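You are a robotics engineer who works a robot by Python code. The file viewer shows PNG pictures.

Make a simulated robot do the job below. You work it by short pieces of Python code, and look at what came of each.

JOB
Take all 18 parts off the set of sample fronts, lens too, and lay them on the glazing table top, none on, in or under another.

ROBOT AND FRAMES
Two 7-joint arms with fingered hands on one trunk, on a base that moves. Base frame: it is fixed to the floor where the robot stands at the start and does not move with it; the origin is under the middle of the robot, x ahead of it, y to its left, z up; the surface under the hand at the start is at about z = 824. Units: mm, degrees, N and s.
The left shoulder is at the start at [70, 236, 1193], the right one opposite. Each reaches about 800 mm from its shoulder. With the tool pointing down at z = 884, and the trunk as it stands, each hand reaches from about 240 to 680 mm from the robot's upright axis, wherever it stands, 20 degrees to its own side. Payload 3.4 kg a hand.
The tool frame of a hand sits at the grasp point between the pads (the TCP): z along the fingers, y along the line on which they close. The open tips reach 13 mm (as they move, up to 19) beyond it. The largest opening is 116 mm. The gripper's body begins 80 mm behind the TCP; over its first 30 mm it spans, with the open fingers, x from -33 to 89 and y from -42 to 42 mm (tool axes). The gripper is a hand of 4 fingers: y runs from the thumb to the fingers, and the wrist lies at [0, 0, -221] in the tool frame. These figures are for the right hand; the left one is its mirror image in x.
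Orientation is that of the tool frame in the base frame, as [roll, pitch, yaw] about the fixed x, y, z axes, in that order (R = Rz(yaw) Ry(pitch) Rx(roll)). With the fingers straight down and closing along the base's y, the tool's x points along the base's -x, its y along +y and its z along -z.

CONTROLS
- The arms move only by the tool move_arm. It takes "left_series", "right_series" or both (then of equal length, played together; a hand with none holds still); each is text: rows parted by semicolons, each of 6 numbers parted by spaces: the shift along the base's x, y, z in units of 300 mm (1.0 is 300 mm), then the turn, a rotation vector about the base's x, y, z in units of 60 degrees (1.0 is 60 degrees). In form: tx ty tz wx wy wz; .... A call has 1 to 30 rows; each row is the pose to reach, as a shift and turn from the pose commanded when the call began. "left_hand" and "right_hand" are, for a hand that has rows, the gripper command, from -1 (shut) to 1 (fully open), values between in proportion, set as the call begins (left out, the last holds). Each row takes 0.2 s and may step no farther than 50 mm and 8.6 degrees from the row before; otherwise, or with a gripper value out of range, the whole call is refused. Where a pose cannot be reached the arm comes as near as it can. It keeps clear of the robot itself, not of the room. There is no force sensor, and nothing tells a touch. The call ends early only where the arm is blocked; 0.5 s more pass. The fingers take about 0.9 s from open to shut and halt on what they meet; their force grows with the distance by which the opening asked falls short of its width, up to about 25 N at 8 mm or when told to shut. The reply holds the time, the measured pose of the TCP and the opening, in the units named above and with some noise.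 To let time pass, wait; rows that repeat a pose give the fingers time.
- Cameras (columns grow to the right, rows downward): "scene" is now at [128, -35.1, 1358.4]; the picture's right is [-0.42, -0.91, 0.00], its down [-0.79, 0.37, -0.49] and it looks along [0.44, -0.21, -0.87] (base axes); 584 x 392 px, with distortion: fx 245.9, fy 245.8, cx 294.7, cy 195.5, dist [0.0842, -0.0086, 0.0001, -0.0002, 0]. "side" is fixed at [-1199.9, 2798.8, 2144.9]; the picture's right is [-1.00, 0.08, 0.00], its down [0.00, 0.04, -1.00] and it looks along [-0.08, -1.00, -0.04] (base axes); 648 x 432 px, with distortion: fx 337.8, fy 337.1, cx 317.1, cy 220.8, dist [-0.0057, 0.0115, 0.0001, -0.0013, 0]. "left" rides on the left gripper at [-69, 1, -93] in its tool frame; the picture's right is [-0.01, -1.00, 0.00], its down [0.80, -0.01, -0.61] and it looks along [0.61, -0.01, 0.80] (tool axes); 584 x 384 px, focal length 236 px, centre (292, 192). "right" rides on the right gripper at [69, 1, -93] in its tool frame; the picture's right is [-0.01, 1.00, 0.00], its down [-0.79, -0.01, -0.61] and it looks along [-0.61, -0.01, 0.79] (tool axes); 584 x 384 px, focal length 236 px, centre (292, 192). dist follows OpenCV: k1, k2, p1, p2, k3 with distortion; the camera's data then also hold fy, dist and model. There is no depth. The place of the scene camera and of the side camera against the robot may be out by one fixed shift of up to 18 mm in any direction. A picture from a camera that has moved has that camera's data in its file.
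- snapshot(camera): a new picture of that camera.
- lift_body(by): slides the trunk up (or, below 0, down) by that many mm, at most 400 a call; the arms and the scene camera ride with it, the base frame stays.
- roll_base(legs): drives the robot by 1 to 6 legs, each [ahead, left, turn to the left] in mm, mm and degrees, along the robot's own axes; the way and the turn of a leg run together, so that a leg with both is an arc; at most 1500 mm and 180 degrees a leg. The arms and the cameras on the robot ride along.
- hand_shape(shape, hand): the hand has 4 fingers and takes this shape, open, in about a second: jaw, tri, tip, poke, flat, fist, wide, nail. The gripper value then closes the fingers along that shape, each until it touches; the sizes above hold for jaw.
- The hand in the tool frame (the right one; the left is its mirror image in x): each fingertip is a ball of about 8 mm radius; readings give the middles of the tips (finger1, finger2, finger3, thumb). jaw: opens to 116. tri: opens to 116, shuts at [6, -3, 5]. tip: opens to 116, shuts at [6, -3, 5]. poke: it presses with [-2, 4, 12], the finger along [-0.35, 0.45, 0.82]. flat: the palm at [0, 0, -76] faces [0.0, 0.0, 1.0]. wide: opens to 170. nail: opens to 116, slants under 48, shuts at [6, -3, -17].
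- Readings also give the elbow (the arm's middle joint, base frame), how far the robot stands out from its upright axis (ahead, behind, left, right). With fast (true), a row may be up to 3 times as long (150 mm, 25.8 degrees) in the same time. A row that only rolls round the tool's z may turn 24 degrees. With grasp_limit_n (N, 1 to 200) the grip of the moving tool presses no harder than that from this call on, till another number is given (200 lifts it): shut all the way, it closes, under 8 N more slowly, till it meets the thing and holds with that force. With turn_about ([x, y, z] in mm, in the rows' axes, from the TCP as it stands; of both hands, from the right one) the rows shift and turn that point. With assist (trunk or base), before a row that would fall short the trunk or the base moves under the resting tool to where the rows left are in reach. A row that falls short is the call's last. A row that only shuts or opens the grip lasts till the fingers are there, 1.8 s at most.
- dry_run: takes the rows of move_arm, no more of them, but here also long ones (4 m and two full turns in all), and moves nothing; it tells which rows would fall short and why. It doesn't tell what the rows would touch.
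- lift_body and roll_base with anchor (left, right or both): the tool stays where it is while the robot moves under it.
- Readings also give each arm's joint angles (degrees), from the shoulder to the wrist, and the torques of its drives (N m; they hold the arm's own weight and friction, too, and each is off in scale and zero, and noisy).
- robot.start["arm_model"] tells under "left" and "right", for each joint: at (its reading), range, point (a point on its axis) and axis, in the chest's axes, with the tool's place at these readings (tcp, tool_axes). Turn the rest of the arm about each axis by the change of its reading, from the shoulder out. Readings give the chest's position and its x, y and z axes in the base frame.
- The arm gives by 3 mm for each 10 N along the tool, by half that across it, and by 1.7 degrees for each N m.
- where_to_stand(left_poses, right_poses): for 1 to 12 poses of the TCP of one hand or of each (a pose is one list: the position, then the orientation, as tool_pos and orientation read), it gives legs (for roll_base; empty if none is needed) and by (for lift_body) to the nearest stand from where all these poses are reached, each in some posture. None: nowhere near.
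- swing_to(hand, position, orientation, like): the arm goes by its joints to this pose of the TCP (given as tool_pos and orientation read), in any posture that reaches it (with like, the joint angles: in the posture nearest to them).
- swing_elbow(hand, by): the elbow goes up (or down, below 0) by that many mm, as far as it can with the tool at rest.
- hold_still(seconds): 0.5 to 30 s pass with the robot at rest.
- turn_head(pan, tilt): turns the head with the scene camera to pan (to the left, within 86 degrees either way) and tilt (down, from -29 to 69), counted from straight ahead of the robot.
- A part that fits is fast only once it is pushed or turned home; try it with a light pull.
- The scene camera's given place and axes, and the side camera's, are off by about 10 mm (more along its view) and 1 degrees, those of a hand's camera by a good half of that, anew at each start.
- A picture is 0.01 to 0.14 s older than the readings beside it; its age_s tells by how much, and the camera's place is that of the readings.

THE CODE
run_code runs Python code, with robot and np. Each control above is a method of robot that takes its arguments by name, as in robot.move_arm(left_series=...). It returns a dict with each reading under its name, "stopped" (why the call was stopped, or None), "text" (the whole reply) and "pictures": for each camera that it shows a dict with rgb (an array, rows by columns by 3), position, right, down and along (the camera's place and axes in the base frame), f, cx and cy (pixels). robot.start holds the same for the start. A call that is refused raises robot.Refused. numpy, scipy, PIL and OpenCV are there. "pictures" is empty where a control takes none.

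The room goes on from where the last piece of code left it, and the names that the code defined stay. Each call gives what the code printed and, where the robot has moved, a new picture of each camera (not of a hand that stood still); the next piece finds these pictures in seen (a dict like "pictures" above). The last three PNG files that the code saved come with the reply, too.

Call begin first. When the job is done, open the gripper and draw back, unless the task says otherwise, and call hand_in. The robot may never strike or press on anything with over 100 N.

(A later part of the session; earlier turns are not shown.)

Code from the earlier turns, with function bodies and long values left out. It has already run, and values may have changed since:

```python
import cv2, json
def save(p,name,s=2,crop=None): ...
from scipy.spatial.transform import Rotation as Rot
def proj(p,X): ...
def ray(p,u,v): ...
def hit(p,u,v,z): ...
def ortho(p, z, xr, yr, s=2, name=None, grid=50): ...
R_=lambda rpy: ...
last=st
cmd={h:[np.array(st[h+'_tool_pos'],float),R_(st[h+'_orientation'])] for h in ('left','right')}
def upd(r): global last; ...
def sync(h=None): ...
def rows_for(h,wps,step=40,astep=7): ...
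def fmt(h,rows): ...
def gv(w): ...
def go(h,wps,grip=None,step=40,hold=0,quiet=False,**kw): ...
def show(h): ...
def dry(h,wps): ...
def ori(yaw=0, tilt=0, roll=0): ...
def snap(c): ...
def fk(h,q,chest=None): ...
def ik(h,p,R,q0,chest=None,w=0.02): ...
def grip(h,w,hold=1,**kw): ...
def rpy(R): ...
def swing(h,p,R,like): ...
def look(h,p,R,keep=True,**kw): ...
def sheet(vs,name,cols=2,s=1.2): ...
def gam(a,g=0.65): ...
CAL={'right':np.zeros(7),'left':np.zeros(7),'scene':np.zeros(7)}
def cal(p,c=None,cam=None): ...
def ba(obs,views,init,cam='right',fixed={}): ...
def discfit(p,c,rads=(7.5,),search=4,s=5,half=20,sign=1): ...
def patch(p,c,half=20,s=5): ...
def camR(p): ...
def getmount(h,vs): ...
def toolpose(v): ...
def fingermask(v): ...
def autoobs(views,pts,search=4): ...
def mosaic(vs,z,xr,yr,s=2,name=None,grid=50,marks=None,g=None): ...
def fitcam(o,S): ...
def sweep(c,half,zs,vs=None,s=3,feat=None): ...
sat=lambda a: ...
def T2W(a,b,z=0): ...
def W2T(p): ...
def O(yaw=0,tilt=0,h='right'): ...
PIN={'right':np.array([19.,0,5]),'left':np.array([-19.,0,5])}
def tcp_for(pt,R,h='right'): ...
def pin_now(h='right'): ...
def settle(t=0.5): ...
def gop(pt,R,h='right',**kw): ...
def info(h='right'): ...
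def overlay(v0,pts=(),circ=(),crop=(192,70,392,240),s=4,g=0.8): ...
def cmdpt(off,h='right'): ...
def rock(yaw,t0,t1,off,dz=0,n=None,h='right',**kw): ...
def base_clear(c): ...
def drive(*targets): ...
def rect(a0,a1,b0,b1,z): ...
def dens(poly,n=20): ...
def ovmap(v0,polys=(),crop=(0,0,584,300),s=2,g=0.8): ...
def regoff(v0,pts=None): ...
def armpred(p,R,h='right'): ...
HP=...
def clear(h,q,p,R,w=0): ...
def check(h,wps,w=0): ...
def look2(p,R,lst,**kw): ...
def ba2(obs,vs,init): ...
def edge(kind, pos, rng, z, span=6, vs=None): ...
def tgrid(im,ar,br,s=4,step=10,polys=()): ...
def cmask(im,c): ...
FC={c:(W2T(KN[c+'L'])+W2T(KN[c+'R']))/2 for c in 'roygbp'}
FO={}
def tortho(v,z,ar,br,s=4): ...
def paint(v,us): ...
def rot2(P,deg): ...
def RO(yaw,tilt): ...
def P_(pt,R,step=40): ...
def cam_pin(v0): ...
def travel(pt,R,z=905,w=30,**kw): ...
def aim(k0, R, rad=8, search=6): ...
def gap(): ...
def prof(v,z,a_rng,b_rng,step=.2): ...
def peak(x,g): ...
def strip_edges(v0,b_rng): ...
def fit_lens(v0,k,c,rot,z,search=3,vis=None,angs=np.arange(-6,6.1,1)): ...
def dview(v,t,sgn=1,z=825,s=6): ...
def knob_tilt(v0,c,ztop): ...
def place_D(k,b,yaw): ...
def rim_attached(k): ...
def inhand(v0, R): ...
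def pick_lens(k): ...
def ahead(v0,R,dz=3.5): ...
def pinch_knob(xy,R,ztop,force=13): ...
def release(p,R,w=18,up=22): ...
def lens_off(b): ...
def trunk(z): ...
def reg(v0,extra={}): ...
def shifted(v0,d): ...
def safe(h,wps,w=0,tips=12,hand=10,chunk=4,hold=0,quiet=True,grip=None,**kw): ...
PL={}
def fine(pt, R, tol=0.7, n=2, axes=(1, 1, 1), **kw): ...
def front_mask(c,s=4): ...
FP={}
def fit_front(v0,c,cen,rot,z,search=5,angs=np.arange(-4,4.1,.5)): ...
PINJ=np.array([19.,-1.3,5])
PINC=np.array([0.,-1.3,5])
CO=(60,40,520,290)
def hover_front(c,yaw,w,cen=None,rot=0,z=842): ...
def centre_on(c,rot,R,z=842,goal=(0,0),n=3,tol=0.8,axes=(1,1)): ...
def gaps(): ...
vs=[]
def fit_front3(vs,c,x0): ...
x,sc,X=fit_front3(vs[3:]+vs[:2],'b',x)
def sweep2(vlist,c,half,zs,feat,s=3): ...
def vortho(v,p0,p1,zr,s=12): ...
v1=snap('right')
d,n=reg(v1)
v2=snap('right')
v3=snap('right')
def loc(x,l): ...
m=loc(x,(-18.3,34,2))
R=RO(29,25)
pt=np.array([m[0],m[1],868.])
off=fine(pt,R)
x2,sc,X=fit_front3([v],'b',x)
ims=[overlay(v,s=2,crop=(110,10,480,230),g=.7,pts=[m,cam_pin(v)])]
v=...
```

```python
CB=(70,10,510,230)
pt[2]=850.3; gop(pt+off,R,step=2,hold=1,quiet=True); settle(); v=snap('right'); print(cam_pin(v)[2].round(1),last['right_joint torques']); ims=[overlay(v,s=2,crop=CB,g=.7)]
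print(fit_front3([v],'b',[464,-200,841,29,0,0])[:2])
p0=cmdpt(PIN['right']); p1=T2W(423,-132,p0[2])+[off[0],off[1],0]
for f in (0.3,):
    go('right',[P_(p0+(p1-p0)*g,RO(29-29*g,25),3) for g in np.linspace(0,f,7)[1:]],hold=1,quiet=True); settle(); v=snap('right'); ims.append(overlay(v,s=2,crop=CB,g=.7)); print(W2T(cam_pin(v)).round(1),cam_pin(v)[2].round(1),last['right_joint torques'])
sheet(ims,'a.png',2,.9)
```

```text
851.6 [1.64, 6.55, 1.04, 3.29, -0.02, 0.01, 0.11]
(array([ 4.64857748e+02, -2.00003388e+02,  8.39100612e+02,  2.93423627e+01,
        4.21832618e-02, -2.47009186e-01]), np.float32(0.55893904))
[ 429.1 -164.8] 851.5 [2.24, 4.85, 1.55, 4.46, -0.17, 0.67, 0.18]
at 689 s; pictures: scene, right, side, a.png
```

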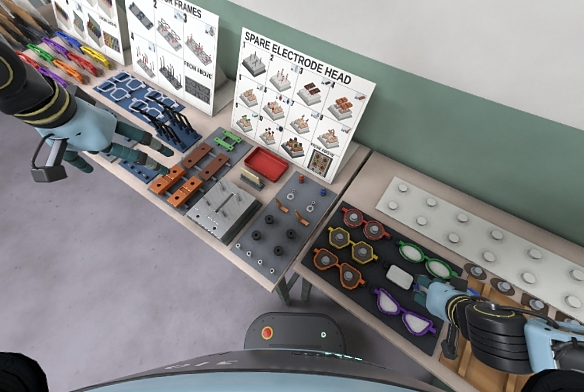

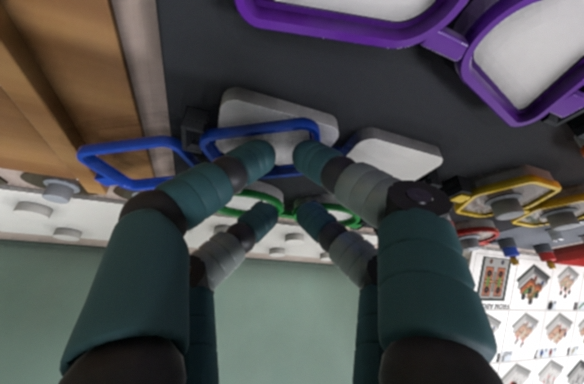

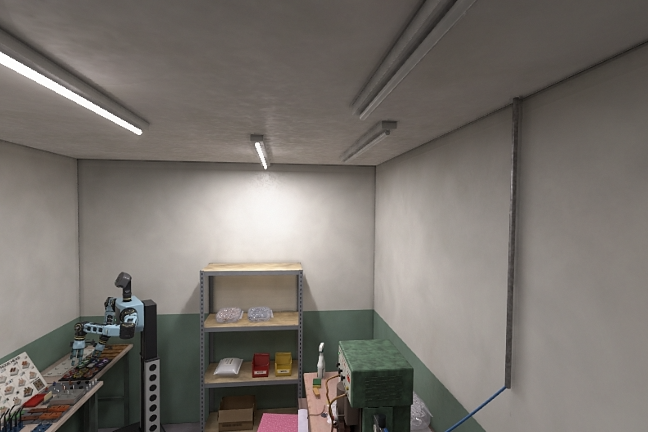

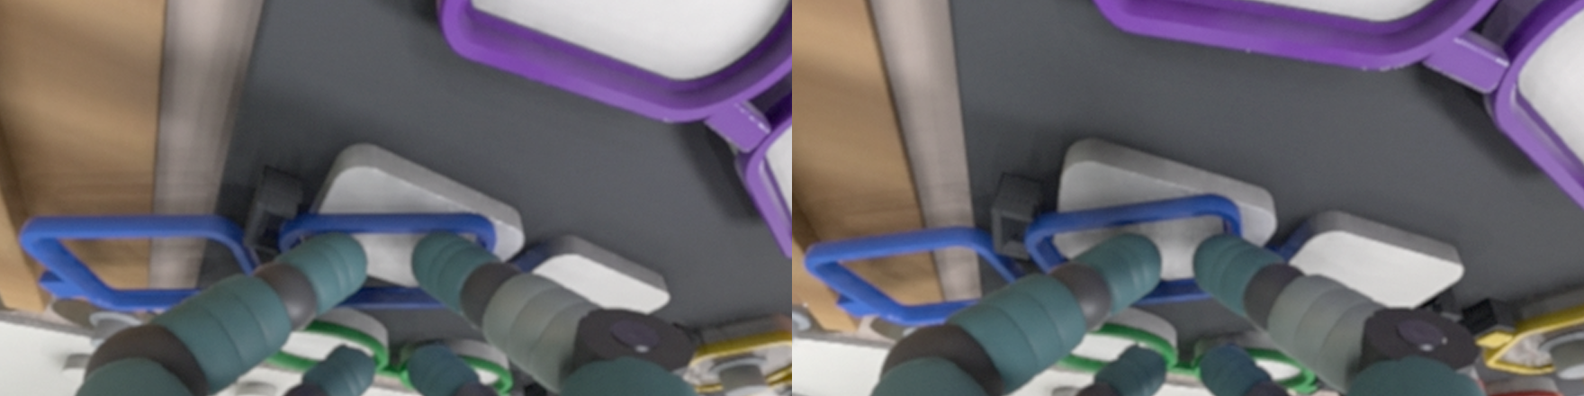

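```python
p=cmdpt(PIN['right']); Rn=cmd['right'][1]; gop(p+[0,0,10],Rn,step=1.5,quiet=True); gop(p+[0,0,35],Rn,step=10,quiet=True)
PIN['right']=PINC
ff,R,v=hover_front('g',90,46); print(fit_front3([v],'b',x)[:2])
pt=T2W(*FC['g'],839.5); gop(pt+[0,0,16],R,step=12,hold=1,quiet=True,grip=gv(46)); centre_on('g',0,R,z=841); p=cmdpt(PIN['right'])
zoff=p[2]-(cam_pin(snap('right'))[2]+pin_now()[2])/2; print('zoff',zoff)
for z in (843,841,839.5,838.3):
    p[2]=z+zoff; gop(p,R,step=3,hold=1,quiet=True); settle(); v=snap('right'); print(z,cam_pin(v)[2].round(1),pin_now()[2].round(1),last['right_joint torques'],[t[2] for t in last['right_fingertips']])
save(overlay(v,s=2,crop=CO),'a.png',1)
```

```text
front (0.86, array([ 510.98497133, -134.08273602]), 0.0) map [ 509.5 -133.6]
(array([ 459.09931168, -197.57675453,  827.78649311,   34.47602701,
         30.0559455 ,    9.32377162]), np.float32(0.57402426))
  centre 0.83 0.0 [1.5 0.5]
  centre 0.84 0.0 [1.  0.5]
  centre 0.82 0.0 [-0.5 -0.5]
zoff -0.747729877963593
843 844.0 842.0 [5.08, 6.05, 3.77, 2.5, 0.09, 0.0, 0.13] [5.3, 5.3, 4.8, 3.9]
841 839.2 839.5 [4.97, 6.11, 3.79, 2.52, 0.12, 0.01, 0.13] [5.3, 5.3, 4.8, 3.9]
839.5 839.4 838.1 [5.0, 6.11, 3.75, 2.64, 0.08, 0.0, 0.15] [5.3, 5.3, 4.8, 3.9]
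838.3 839.2 838.4 [4.68, 5.5, 3.4, 2.4, 0.13, 0.06, 0.13] [5.3, 5.3, 4.8, 3.9]
at 707 s; pictures: scene, right, side, a.png
```

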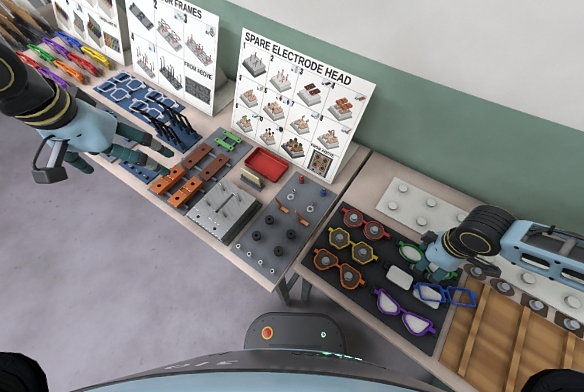

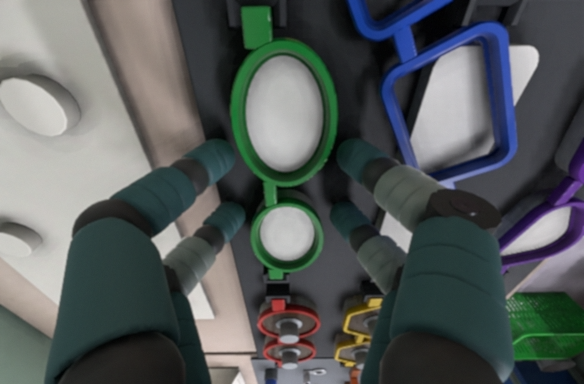

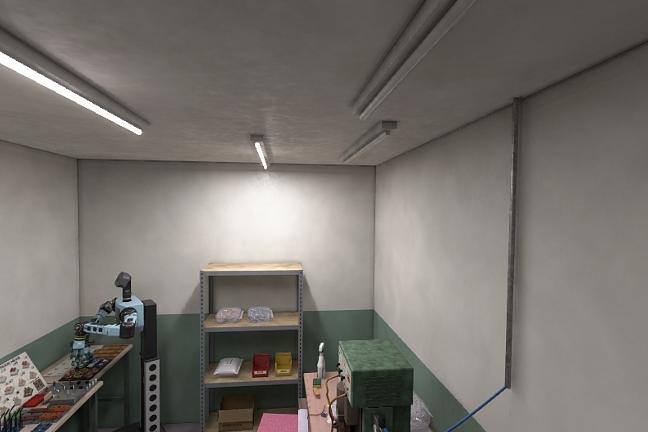

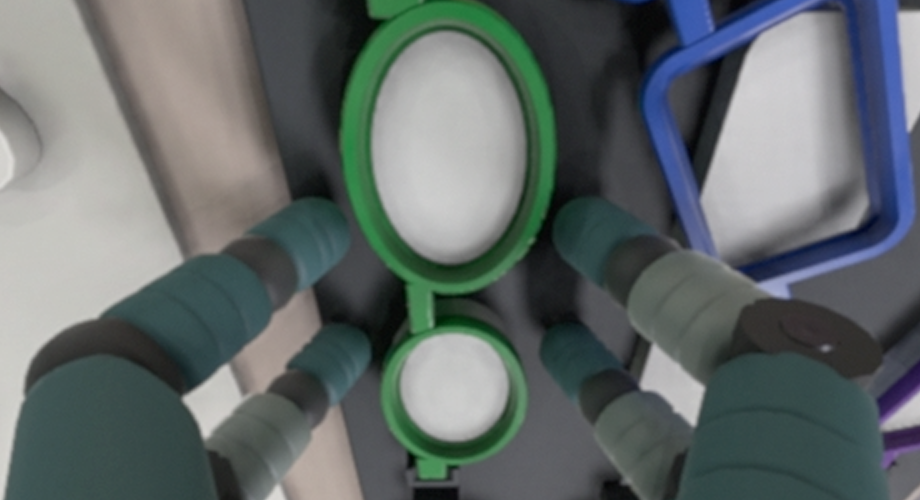

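```python
import inspect
print(HP)
v=snap('right'); save(v,'a.png',2); s_=snap('scene'); save(s_,'b.png',2)
```

```text
[(array([19,  5,  5]), 9), (array([19, -5,  5]), 9), (array([-19,   5,   5]), 9), (array([-19,  -5,   5]), 9), (array([ 19.,  42., -35.]), 16), (array([ 19., -42., -35.]), 16), (array([-19.,  42., -35.]), 16), (array([-19., -42., -35.]), 16), (array([ 33,  42, -85]), 0), (array([ 33, -42, -85]), 0), (array([-33,  42, -85]), 0), (array([-33, -42, -85]), 0), (array([ 89,  20, -80]), 0), (array([ 89, -20, -80]), 0), (array([  89,   20, -112]), 0), (array([  89,  -20, -112]), 0), (array([   0,    0, -150]), 42)]
at 707 s; pictures: a.png, b.png
```

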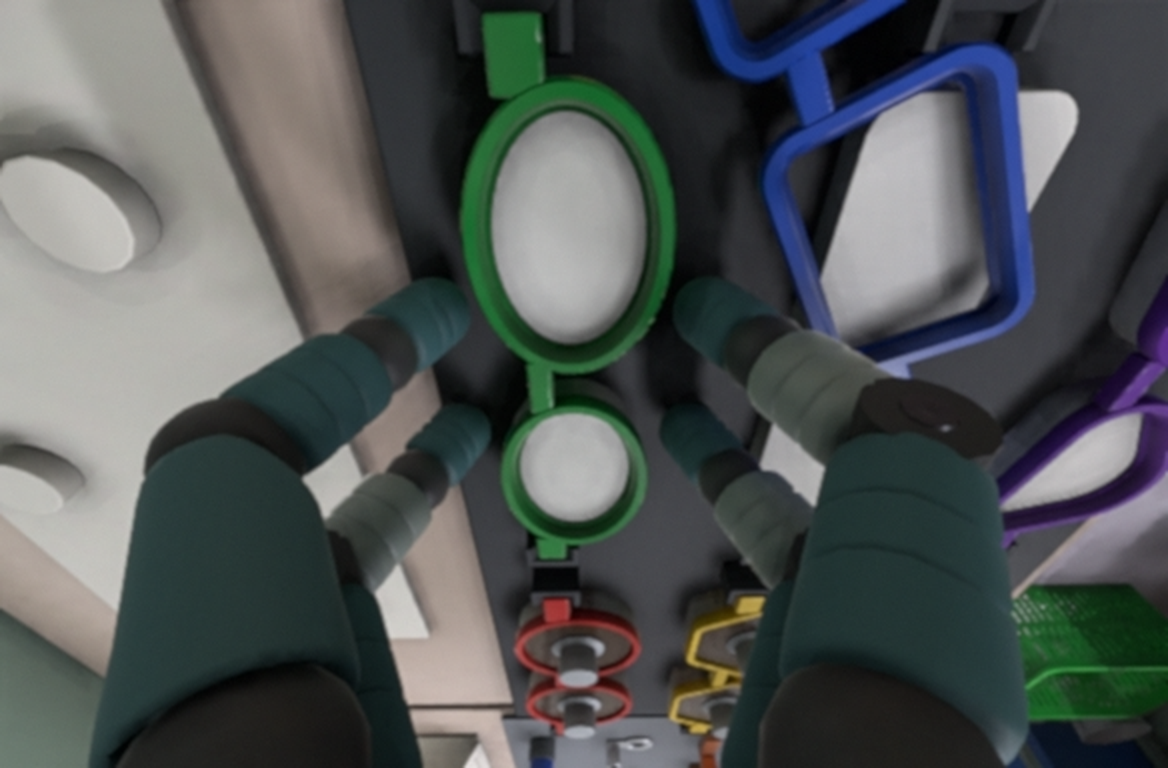

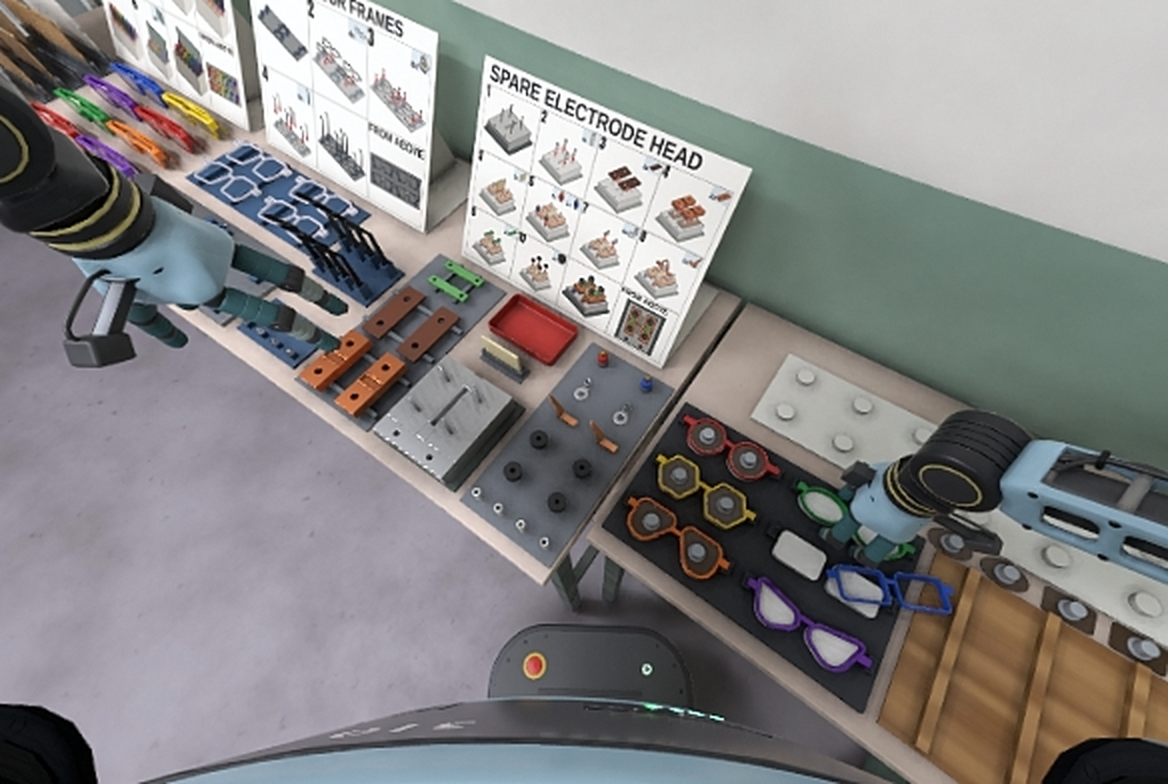

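```python
print(cmdpt(PIN['right']),pin_now())
p=cmdpt(PIN['right'])+[0,0,1.2]; gop(p,R,hold=1,quiet=True); settle(); info()
grip('right',0,hold=4,grasp_limit_n=6); settle(); info(); print(gaps())
ims=[overlay(snap('right'),s=2,crop=CO)]
for dz in (3,7,12):
    gop(p+[0,0,dz],R,step=2,hold=1,quiet=True); settle(); print(dz,gaps(),pin_now().round(1)); ims.append(overlay(snap('right'),s=2,crop=CO))
sheet(ims,'a.png',2,.8)
```

```text
[ 515.07142362 -120.03425069  837.55227012] [ 514.09926942 -121.0530577   838.40003046]
pin [ 514.1 -121.   838.4] w 46.7 tips [[19.4, 31.0, 5.3], [-19.0, 30.3, 5.3], [-19.4, -30.7, 4.8], [18.7, -30.9, 3.9]] q [20.0, 75.0, -64.0, 114.0, 55.0, -59.0, -102.0] elb [444.5, -366.9, 1236.2] out [439.0, 263.0, 568.0, 563.0]
pin [ 514.4 -121.1  838.5] w 33.0 tips [[19.0, 23.6, 3.3], [-19.5, 24.1, 5.1], [-19.2, -24.1, 4.3], [18.2, -23.5, 3.3]] q [20.0, 76.0, -64.0, 114.0, 55.0, -59.0, -102.0] elb [444.5, -366.9, 1236.2] out [439.0, 263.0, 569.0, 563.0]
(47.1, 48.2)
3 (47.1, 48.2) [ 514.7 -121.1  842.2]
7 (47.1, 48.2) [ 514.4 -121.3  845.7]
12 (47.1, 48.2) [ 515.1 -120.1  850.9]
at 713 s; pictures: scene, right, side, a.png
```

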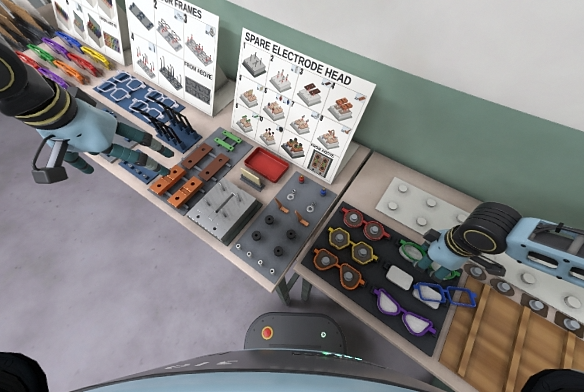

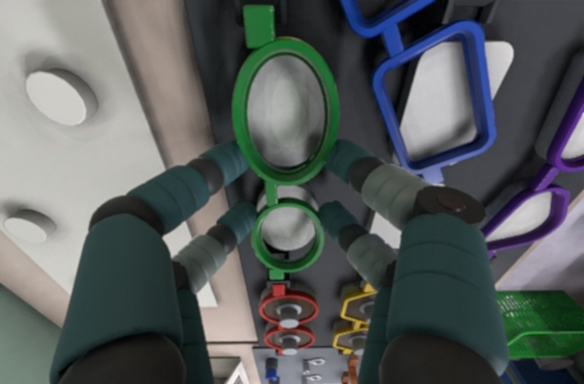

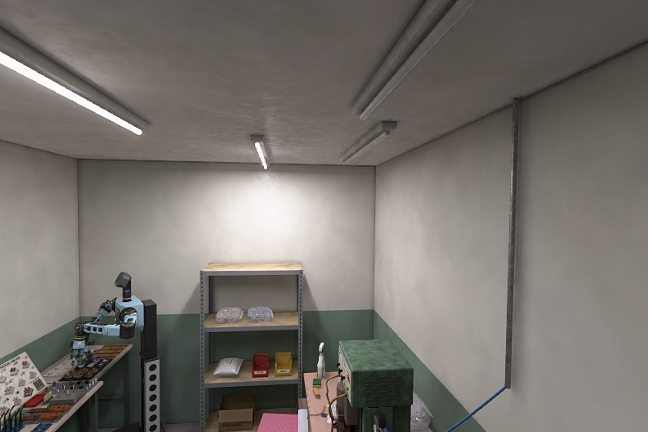

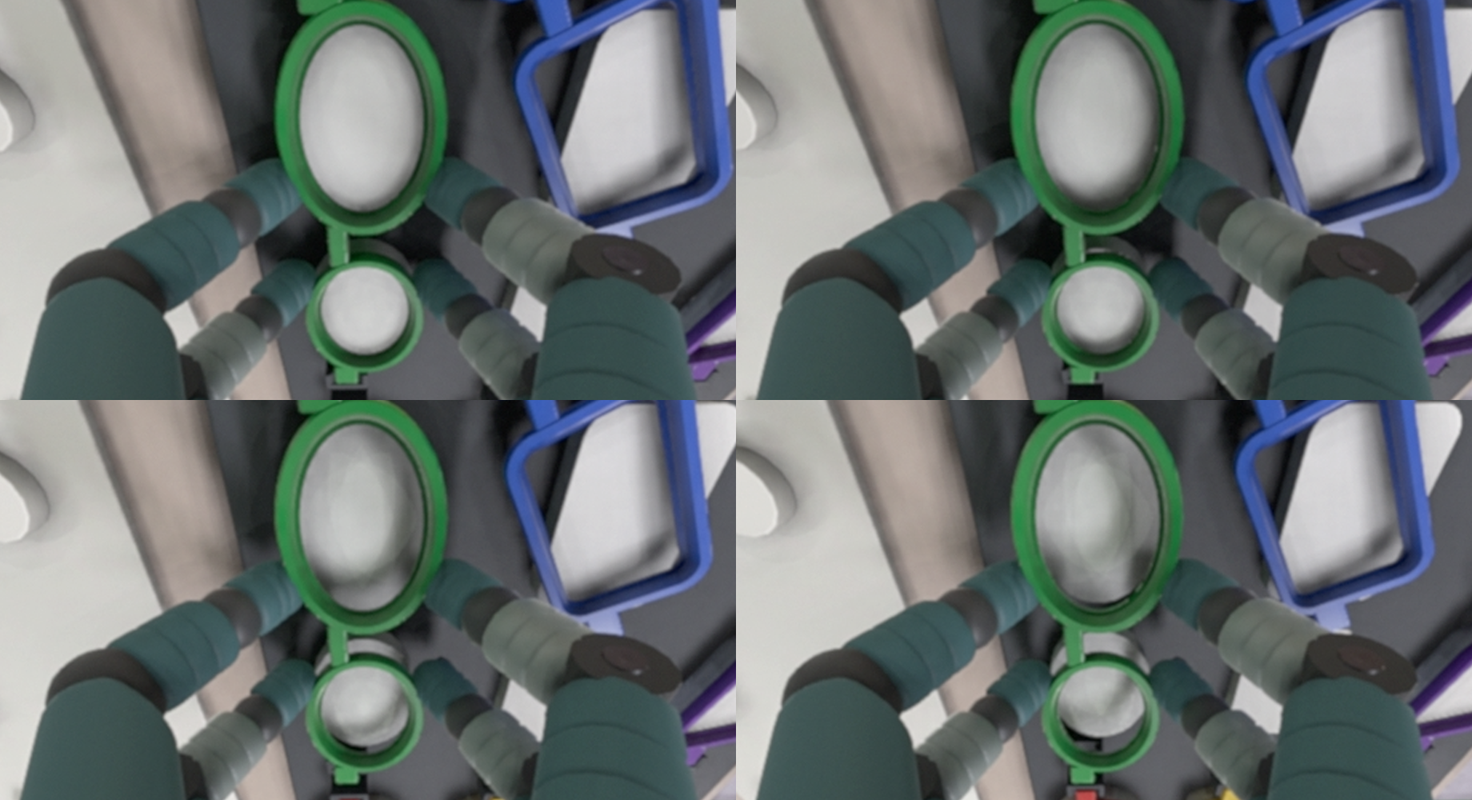

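```python
for tgt in [(490,-395),(470,-395),(440,-395),(490,-313)]:
    print(tgt,check('right',[P_(T2W(509,-134,872),R),P_(T2W(*tgt,872),R),P_(T2W(*tgt,834),R)],w=40))
print(last['robot x, y, heading'],last['chest position'])
im=tortho(cal(seen['scene']|{'cam':'scene'}) if 'scene' in CAL else seen['scene'],835,(320,600),(-560,-100),2)
save(tgrid(im,(320,600),(-560,-100),2,20),'a.png',1.2); print(CAL.keys())
```

```text
(490, -395) ({'elbow': 90, 'wrist': 120, 'tips': 154, 'hand': 93, 'elbz': 325, 'camz': 95}, 0.2, [13.0, 103.0, -87.0, 102.0, 92.0, -16.0, -148.0])
(470, -395) ({'elbow': 91, 'wrist': 120, 'tips': 154, 'hand': 93, 'elbz': 325, 'camz': 95}, 0.2, [10.0, 104.0, -87.0, 105.0, 84.0, -13.0, -139.0])
(440, -395) ({'elbow': 93, 'wrist': 120, 'tips': 154, 'hand': 93, 'elbz': 325, 'camz': 95}, 0.1, [4.0, 105.0, -86.0, 109.0, 60.0, -9.0, -115.0])
(490, -313) ({'elbow': 93, 'wrist': 202, 'tips': 236, 'hand': 175, 'elbz': 325, 'camz': 95}, 0.0, [11.0, 99.0, -77.0, 112.0, 65.0, -27.0, -117.0])
[67.9, -22.7, 35.1] [68.0, -25.5, 1319.8]
dict_keys(['right', 'left', 'scene'])
at 713 s; pictures: a.png
```

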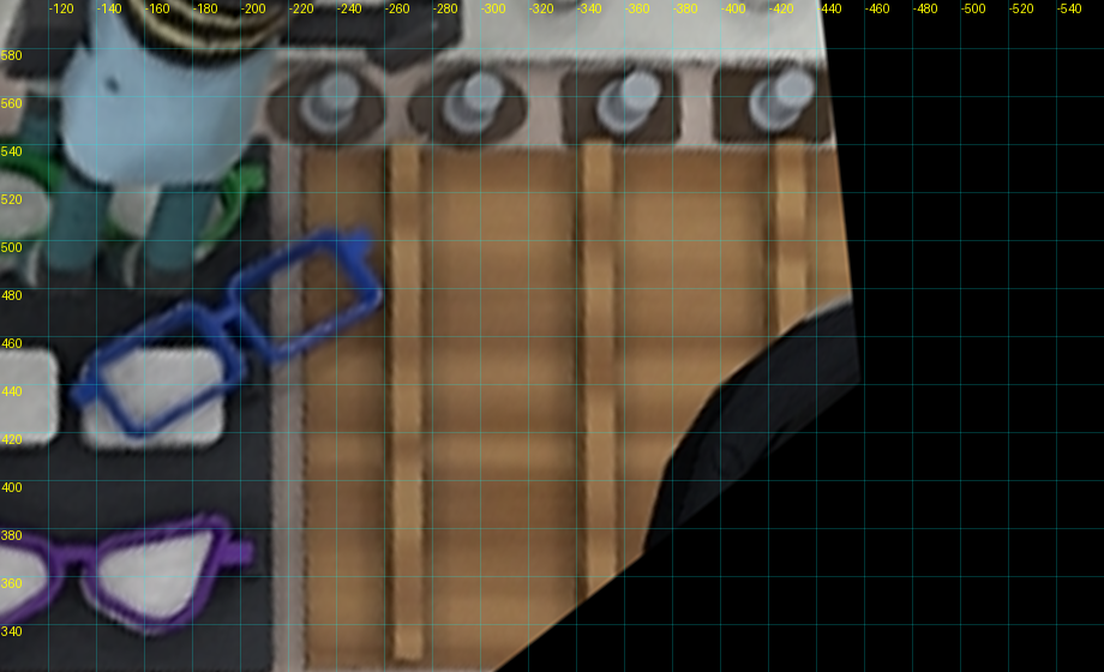

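```python
print([ (j['range']) for j in robot.start['arm_model']['right']['joints']] if 'joints' in robot.start['arm_model']['right'] else robot.start['arm_model']['right'])
for phi in (0,-15):
  for a in (490,510):
    PIN['right']=PINC; R1=RO(90+phi,0); w1=[P_(T2W(509,-134,872),R),P_(T2W(a,-395,872),R1),P_(T2W(a,-395,834),R1)]
    print(phi,a,check('right',w1,w=40))
    PIN['right']=PINJ; w2=w1+[P_(T2W(a,-395,880),RO(45,15)),P_(T2W(a,-395,880),RO(phi,42)),P_(T2W(a,-395,834),RO(phi,42))]
    print('   ',check('right',w2,w=30))
    w3=w2+[P_(T2W(a,-395,865),RO(phi,42)),P_(T2W(570,-450,865),RO(-50,42)),P_(T2W(621,-536,865),RO(-88,42)),P_(T2W(621,-536,831),RO(-88,42))]
    print('   ',check('right',w3,w=20))
PIN['right']=PINC
```

```text
{'at': [-14.47, 146.5, 25.6, 105.76, -37.18, 77.45, 120.6], 'range': [[-66.0, 170.0], [-23.0, 147.0], [-147.0, 147.0], [2.0, 144.0], [-164.0, 164.0], [-115.0, 115.0], [-172.0, 172.0]], 'point': [[66.8, -169.0, 0.3], [66.8, -235.9, 0.3], [83.7, -281.1, 66.6], [149.9, -376.5, 221.6], [244.6, -340.6, 223.4], [418.3, -238.1, 179.6], [418.6, -238.1, 124.6]], 'axis': [[0.0, -1.0, 0.0002], [-0.9689, 0.0, 0.2473], [0.2062, -0.5518, 0.8081], [-0.2956, 0.7521, 0.589], [0.8417, 0.4967, -0.2118], [-0.5086, 0.861, -0.002], [0.0059, 0.0012, -1.0]], 'slides': [False, False, False, False, False, False, False], 'tcp': [419.6, -237.9, -41.8], 'tool_axes': [[-1.0, 0.0005, -0.0059], [0.0005, 1.0, 0.0012], [0.0059, 0.0012, -1.0]]}
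0 490 ({'elbow': 90, 'wrist': 120, 'tips': 154, 'hand': 93, 'elbz': 325, 'camz': 95}, 0.2, [13.0, 103.0, -87.0, 102.0, 92.0, -16.0, -148.0])
    ({'elbow': 46, 'wrist': 91, 'tips': 154, 'hand': 87, 'elbz': 325, 'camz': 26}, 0.2, [57.0, 100.0, -147.0, 109.0, 127.0, 49.0, -107.0])
    ({'elbow': 46, 'wrist': 80, 'tips': 3, 'hand': 22, 'elbz': 325, 'camz': 23}, 51.5, [-66.0, 94.0, -0.0, 76.0, 59.0, -43.0, 52.0])
0 510 ({'elbow': 89, 'wrist': 120, 'tips': 154, 'hand': 93, 'elbz': 325, 'camz': 95}, 0.1, [15.0, 101.0, -86.0, 99.0, 97.0, -20.0, -153.0])
    ({'elbow': 46, 'wrist': 91, 'tips': 154, 'hand': 87, 'elbz': 325, 'camz': 26}, 0.2, [61.0, 101.0, -147.0, 108.0, 129.0, 45.0, -109.0])
    ({'elbow': 46, 'wrist': 80, 'tips': 3, 'hand': 22, 'elbz': 325, 'camz': 23}, 51.5, [-66.0, 94.0, -0.0, 76.0, 59.0, -43.0, 52.0])
-15 490 ({'elbow': 89, 'wrist': 120, 'tips': 149, 'hand': 91, 'elbz': 325, 'camz': 95}, 0.1, [14.0, 103.0, -87.0, 102.0, 92.0, -17.0, -133.0])
    ({'elbow': 57, 'wrist': 93, 'tips': 148, 'hand': 90, 'elbz': 325, 'camz': 26}, 0.1, [56.0, 97.0, -144.0, 114.0, 146.0, 56.0, -109.0])
    ({'elbow': 57, 'wrist': 80, 'tips': 3, 'hand': 22, 'elbz': 325, 'camz': 23}, 60.0, [-66.0, 94.0, -0.0, 76.0, 59.0, -43.0, 52.0])
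-15 510 ({'elbow': 88, 'wrist': 120, 'tips': 149, 'hand': 91, 'elbz': 325, 'camz': 95}, 0.1, [16.0, 101.0, -86.0, 99.0, 97.0, -20.0, -138.0])
    ({'elbow': 61, 'wrist': 93, 'tips': 148, 'hand': 90, 'elbz': 325, 'camz': 26}, 0.1, [52.0, 97.0, -137.0, 112.0, 148.0, 53.0, -110.0])
    ({'elbow': 61, 'wrist': 80, 'tips': 3, 'hand': 22, 'elbz': 325, 'camz': 23}, 51.5, [-66.0, 94.0, -0.0, 76.0, 59.0, -43.0, 52.0])
at 713 s; pictures: none, as the robot has not moved
```

```python
gop(p+[0,0,20],R,step=3,hold=1,quiet=True)
r=upd(robot.lift_body(by=-70.,anchor='right')); settle(); sync(); print(last['chest position'],gaps()); info()
R=RO(90,0)
w=[P_(T2W(509,-134,872),R),P_(T2W(515,-290,872),RO(70,0)),P_(T2W(580,-420,858),RO(25,0)),P_(T2W(621,-503,855),RO(0,0)),P_(T2W(621,-505,831),RO(0,0))]
print(check('right',w,w=40)); print(dry('right',w))
save(overlay(snap('right'),s=2,crop=CO),'a.png',1)
```

```text
[66.7, -25.1, 1247.8] (47.1, 48.2)
pin [ 514.4 -119.9  857.3] w 33.0 tips [[19.0, 23.6, 3.3], [-19.5, 24.1, 5.1], [-19.2, -24.1, 4.3], [18.2, -23.5, 3.3]] q [27.0, 87.0, -61.0, 128.0, 66.0, -66.0, -101.0] elb [440.6, -384.9, 1221.3] out [439.0, 263.0, 568.0, 574.0]
({'elbow': 81, 'wrist': 11, 'tips': 39, 'hand': 15, 'elbz': 297, 'camz': 92}, 0.0, [33.0, 97.0, -89.0, 63.0, 129.0, -47.0, -106.0])
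every row is in reach
right fingertips at the last pose, as now bent (base frame): [[613.0, -465.0, 834.0], [651.0, -464.0, 832.0], [652.0, -512.0, 834.0], [615.0, -513.0, 834.0]]
at 717 s; pictures: scene, right, left, side, a.png
```

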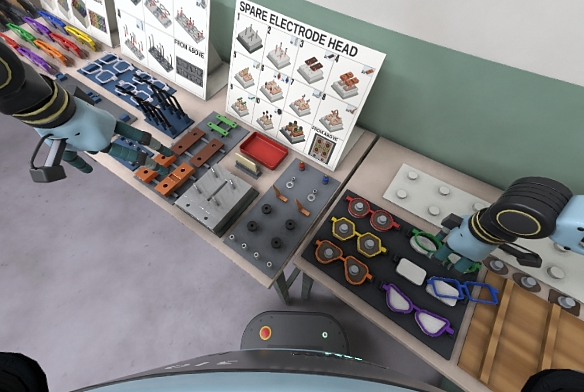

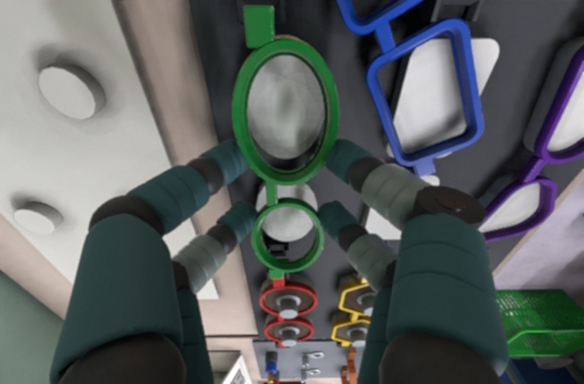

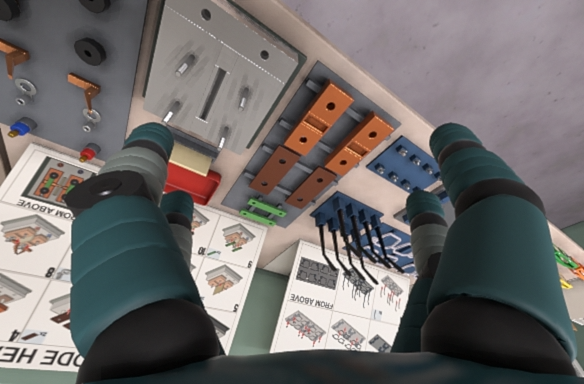

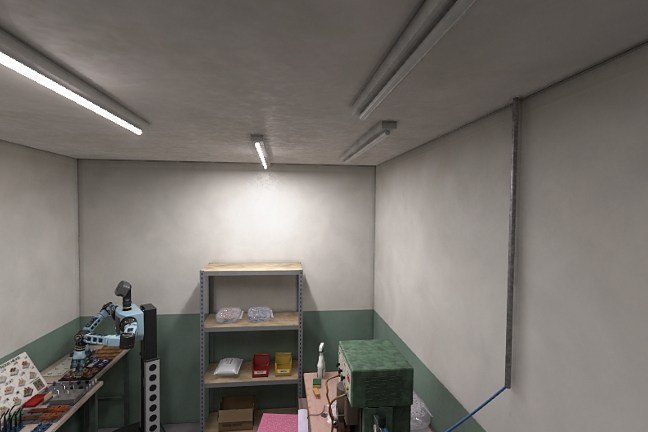

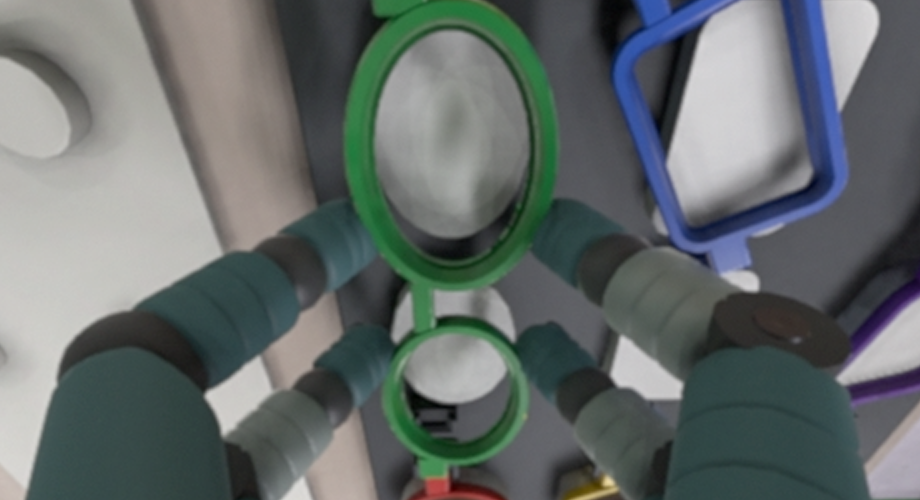

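```python
def carry(wps,step=14,g0=None,tol=1.6,w=40,**kw):
    # wps: (a,b,z,R); slow legs, the hold is checked after each
    g0=np.array(gaps() if g0 is None else g0)
    for a,b,z,Rr in wps:
        wp=P_(T2W(a,b,z),Rr,step); m,e,q=check('right',[wp],w)
        assert m['elbow']>22 and m['wrist']>kw.get('wrist',10) and m['hand']>kw.get('hand',8) and m['tips']>=kw.get('tips',8) and m['camz']>12 and e<3,(m,e,q)
        rows=rows_for('right',[wp],step,astep=4)
        go('right',[(p_,R_x,50) for p_,R_x in rows],quiet=True)
        g=np.array(gaps()); print((a,b,z),g,np.round(last['right_joint angles']).astype(int).tolist())
        if np.linalg.norm(cmd['right'][0]-wp[0])>1e-6: raise RuntimeError('short')
        if np.abs(g-g0).max()>tol: raise RuntimeError('grip changed')
carry([(509,-134,872,R),(515,-290,872,RO(70,0)),(570,-400,860,RO(30,0)),(612,-480,858,RO(0,0))])
settle(); info(); v=snap('right'); save(ovmap(v,crop=(0,0,584,384)),'a.png',1)
```

```text
(509, -134, 872) [47.1 48.2] [28, 89, -60, 130, 68, -66, -101]
(515, -290, 872) [47.1 48.2] [24, 116, -73, 126, 84, -38, -109]
(570, -400, 860) [47.1 47.1] [27, 113, -81, 101, 109, -38, -105]
(612, -480, 858) [46.8 47.1] [29, 106, -83, 77, 124, -45, -98]
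pin [ 621.8 -466.5  858.6] w 33.1 tips [[19.1, 23.9, 3.6], [-19.2, 23.0, 4.0], [-18.8, -24.6, 3.7], [19.5, -23.3, 5.1]] q [29.0, 106.0, -83.0, 77.0, 124.0, -45.0, -98.0] elb [399.8, -411.6, 1290.0] out [439.0, 263.0, 567.0, 744.0]
at 726 s; pictures: scene, right, side, a.png
```

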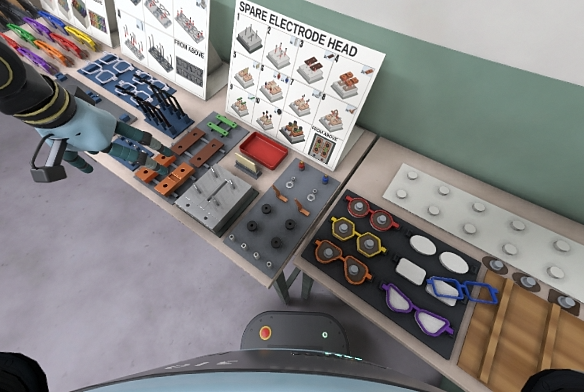

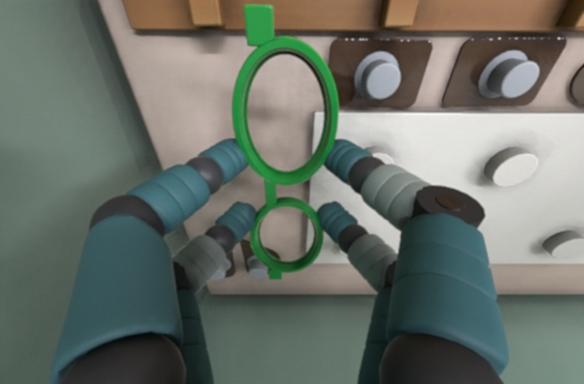

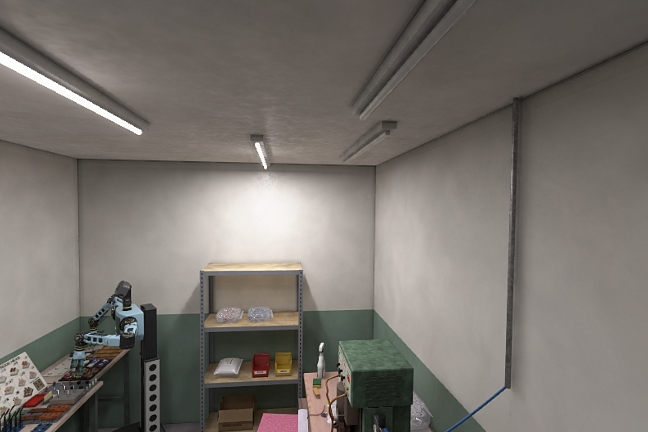

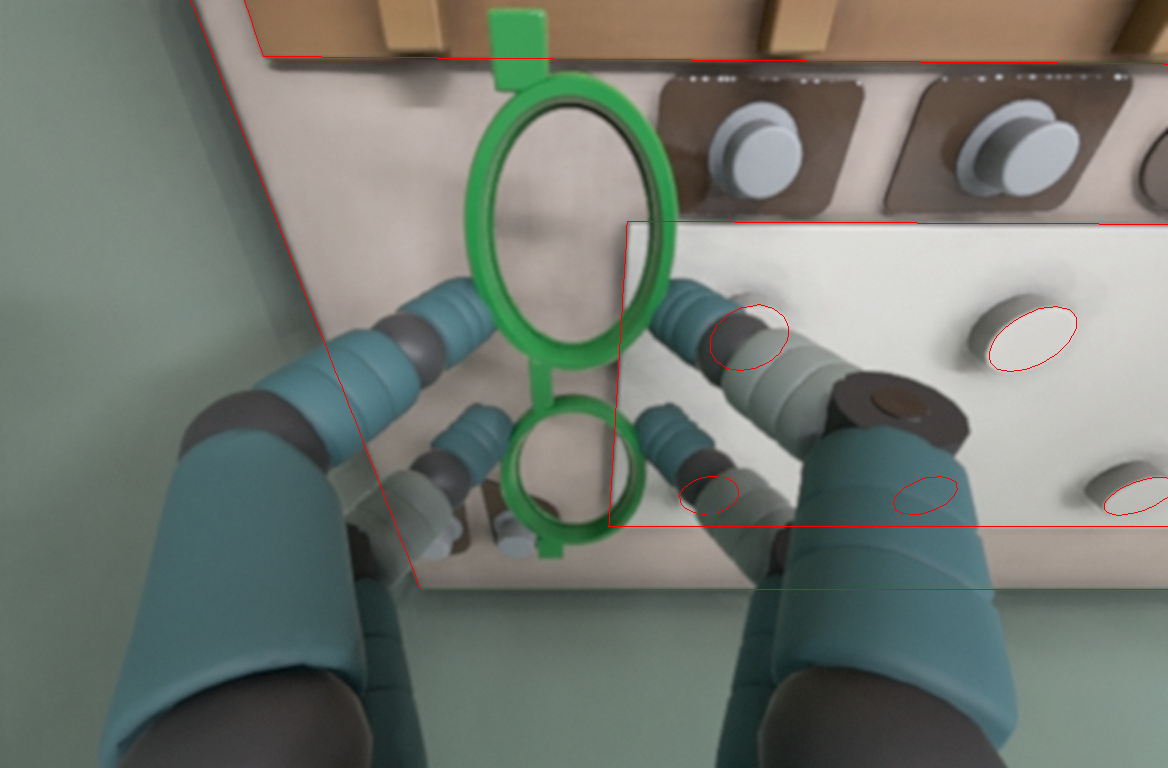

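```python
print({k:(type(x),np.shape(x) if not isinstance(x,(tuple,list)) else x) for k,x in PL.items()})
print({k:np.shape(x) if not isinstance(x,list) else [np.shape(y) for y in x] for k,x in FO.items()})
print(np.round(FP['g'].min(0),1),np.round(FP['g'].max(0),1))
im=tortho(cal(v),823,(530,790),(-580,-440),4); save(tgrid(gam(im,.8),(530,790),(-580,-440),4,10),'a.png',1)
t=W2T(cam_pin(v)); print(t,cam_pin(v)); print(fit_front(v,'g',t,-90,cam_pin(v)[2]+2))
```

```text
{'pL': (<class 'numpy.ndarray'>, (38, 2)), 'pR': (<class 'numpy.ndarray'>, (40, 2))}
{'r': [(1536, 2), (512, 2), (515, 2)], 'o': [(1509, 2), (573, 2), (575, 2)], 'y': [(1972, 2), (578, 2)], 'g': [(1477, 2), (504, 2), (501, 2)], 'b': [(2053, 2), (612, 2)], 'p': [(1468, 2), (517, 2), (506, 2)]}
[-21.5 -73. ] [22.  73.5]
[ 611.28859828 -480.0413113 ] [ 622.83457723 -464.96290213  858.28274614]
(0.81, array([ 610.28859828, -479.5413113 ]), -90.0)
at 726 s; pictures: a.png
```

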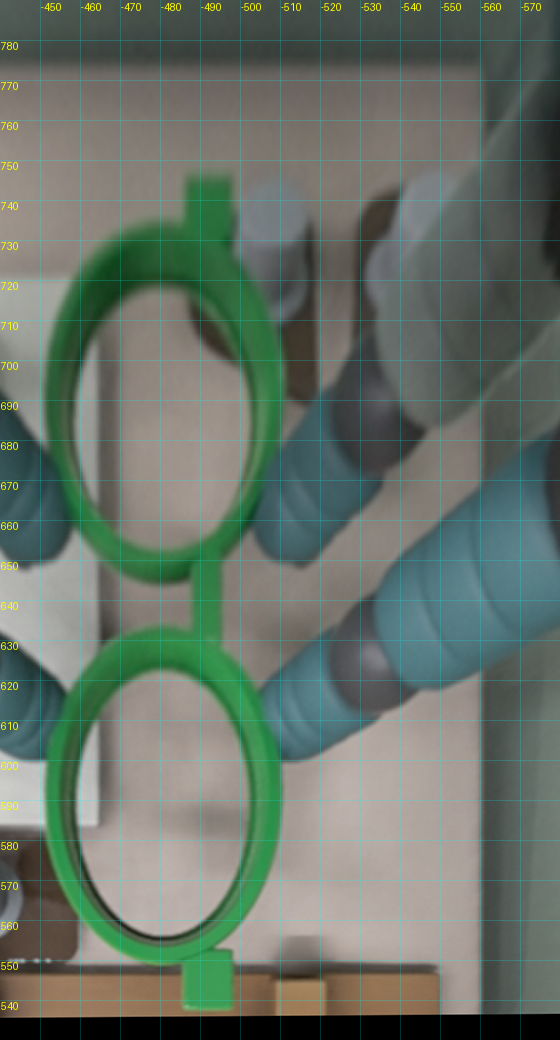

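```python
def plan(items,ar=(530,790),br=(-580,-440),s=4,name='a.png'):
    im=np.full((int((ar[1]-ar[0])*s),int((br[1]-br[0])*s),3),60,np.uint8)
    def px(P): P=np.array(P,float); return np.c_[(br[1]-P[:,1])*s,(ar[1]-P[:,0])*s].round().astype(np.int32)
    rc=lambda a0,a1,b0,b1:[(a0,b0),(a1,b0),(a1,b1),(a0,b1)]
    cv2.fillPoly(im,[px(rc(303,776,132,-561))],(150,130,120)); cv2.fillPoly(im,[px(rc(327,546.2,-221,-549))],(140,100,50)); cv2.fillPoly(im,[px(rc(582.4,718,33.8,-465.4))],(210,210,210)); cv2.fillPoly(im,[px(rc(325,548.4,121,-210.5))],(30,30,30))
    for k,P in PL.items(): cv2.fillPoly(im,[px(P)],(90,40,120))
    for c,cen,rot in items:
        for u in px(rot2(FP[c],rot)+cen): cv2.circle(im,tuple(int(x) for x in u),1,{'g':(0,200,0),'b':(30,60,255),'r':(255,0,0),'y':(255,255,0),'o':(255,128,0),'p':(160,0,255)}[c],-1)
    return tgrid(im,ar,br,s,10)
sheet([plan([('g',(621,-496),-90)]),plan([('g',(621,-538),-90),('b',(621,-488.5),90)])],'a.png',2,1)
```

```text
at 726 s; pictures: a.png
```

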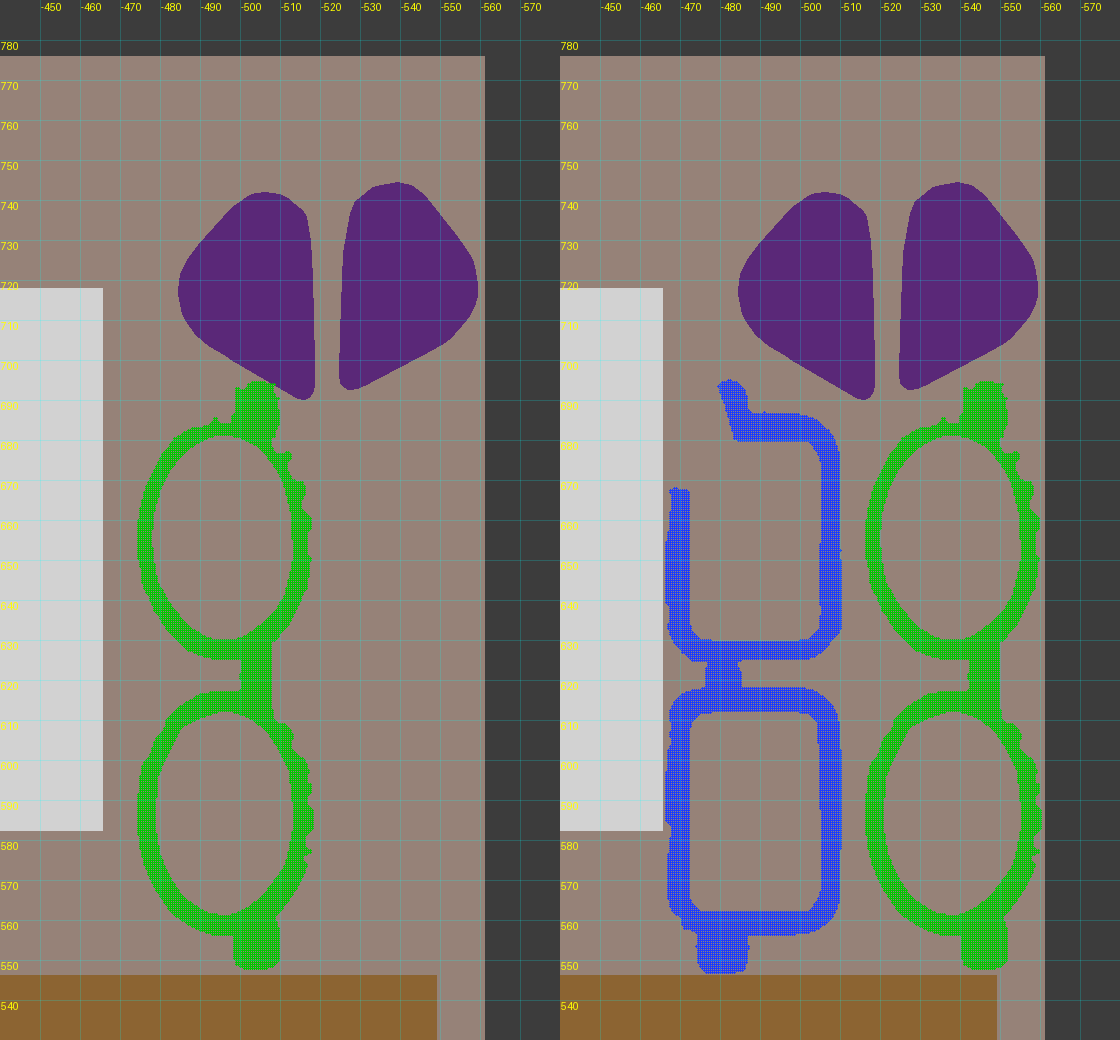

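```python
R=RO(3,0)
carry([(622,-491,858,R),(622,-491,842,R)],step=6); gop(T2W(622,-491,842),R,hold=2,quiet=True); settle()
v=snap('right'); cp=cam_pin(v); t=W2T(cp); ff=fit_front(v,'g',t,-87,cp[2]+2); print(cp,t,ff); print(reg(v))
i1=tgrid(gam(tortho(cal(v),824,(535,735),(-540,-440),5),.8),(535,735),(-540,-440),5,10,polys=[PL['pR']])
i2=tgrid(gam(tortho(cal(v),cp[2]+4,(535,735),(-540,-440),5),.8),(535,735),(-540,-440),5,10)
sheet([i1,i2,plan([('g',ff[1],ff[2])],(535,735),(-540,-440),5)],'a.png',3,1)
```

```text
(622, -491, 858) [47.2 46.4] [30, 103, -83, 71, 125, -48, -104]
(622, -491, 842) [47.2 46.4] [30, 100, -84, 69, 126, -46, -105]
[ 633.10292863 -476.61493155  843.84377376] [ 621.26920002 -491.94074066] (0.8, array([ 620.26920002, -491.44074066]), -87.0)
(array([ 0.57415294, -0.05776528,  0.03866726]), 1)
at 730 s; pictures: scene, right, side, a.png
```

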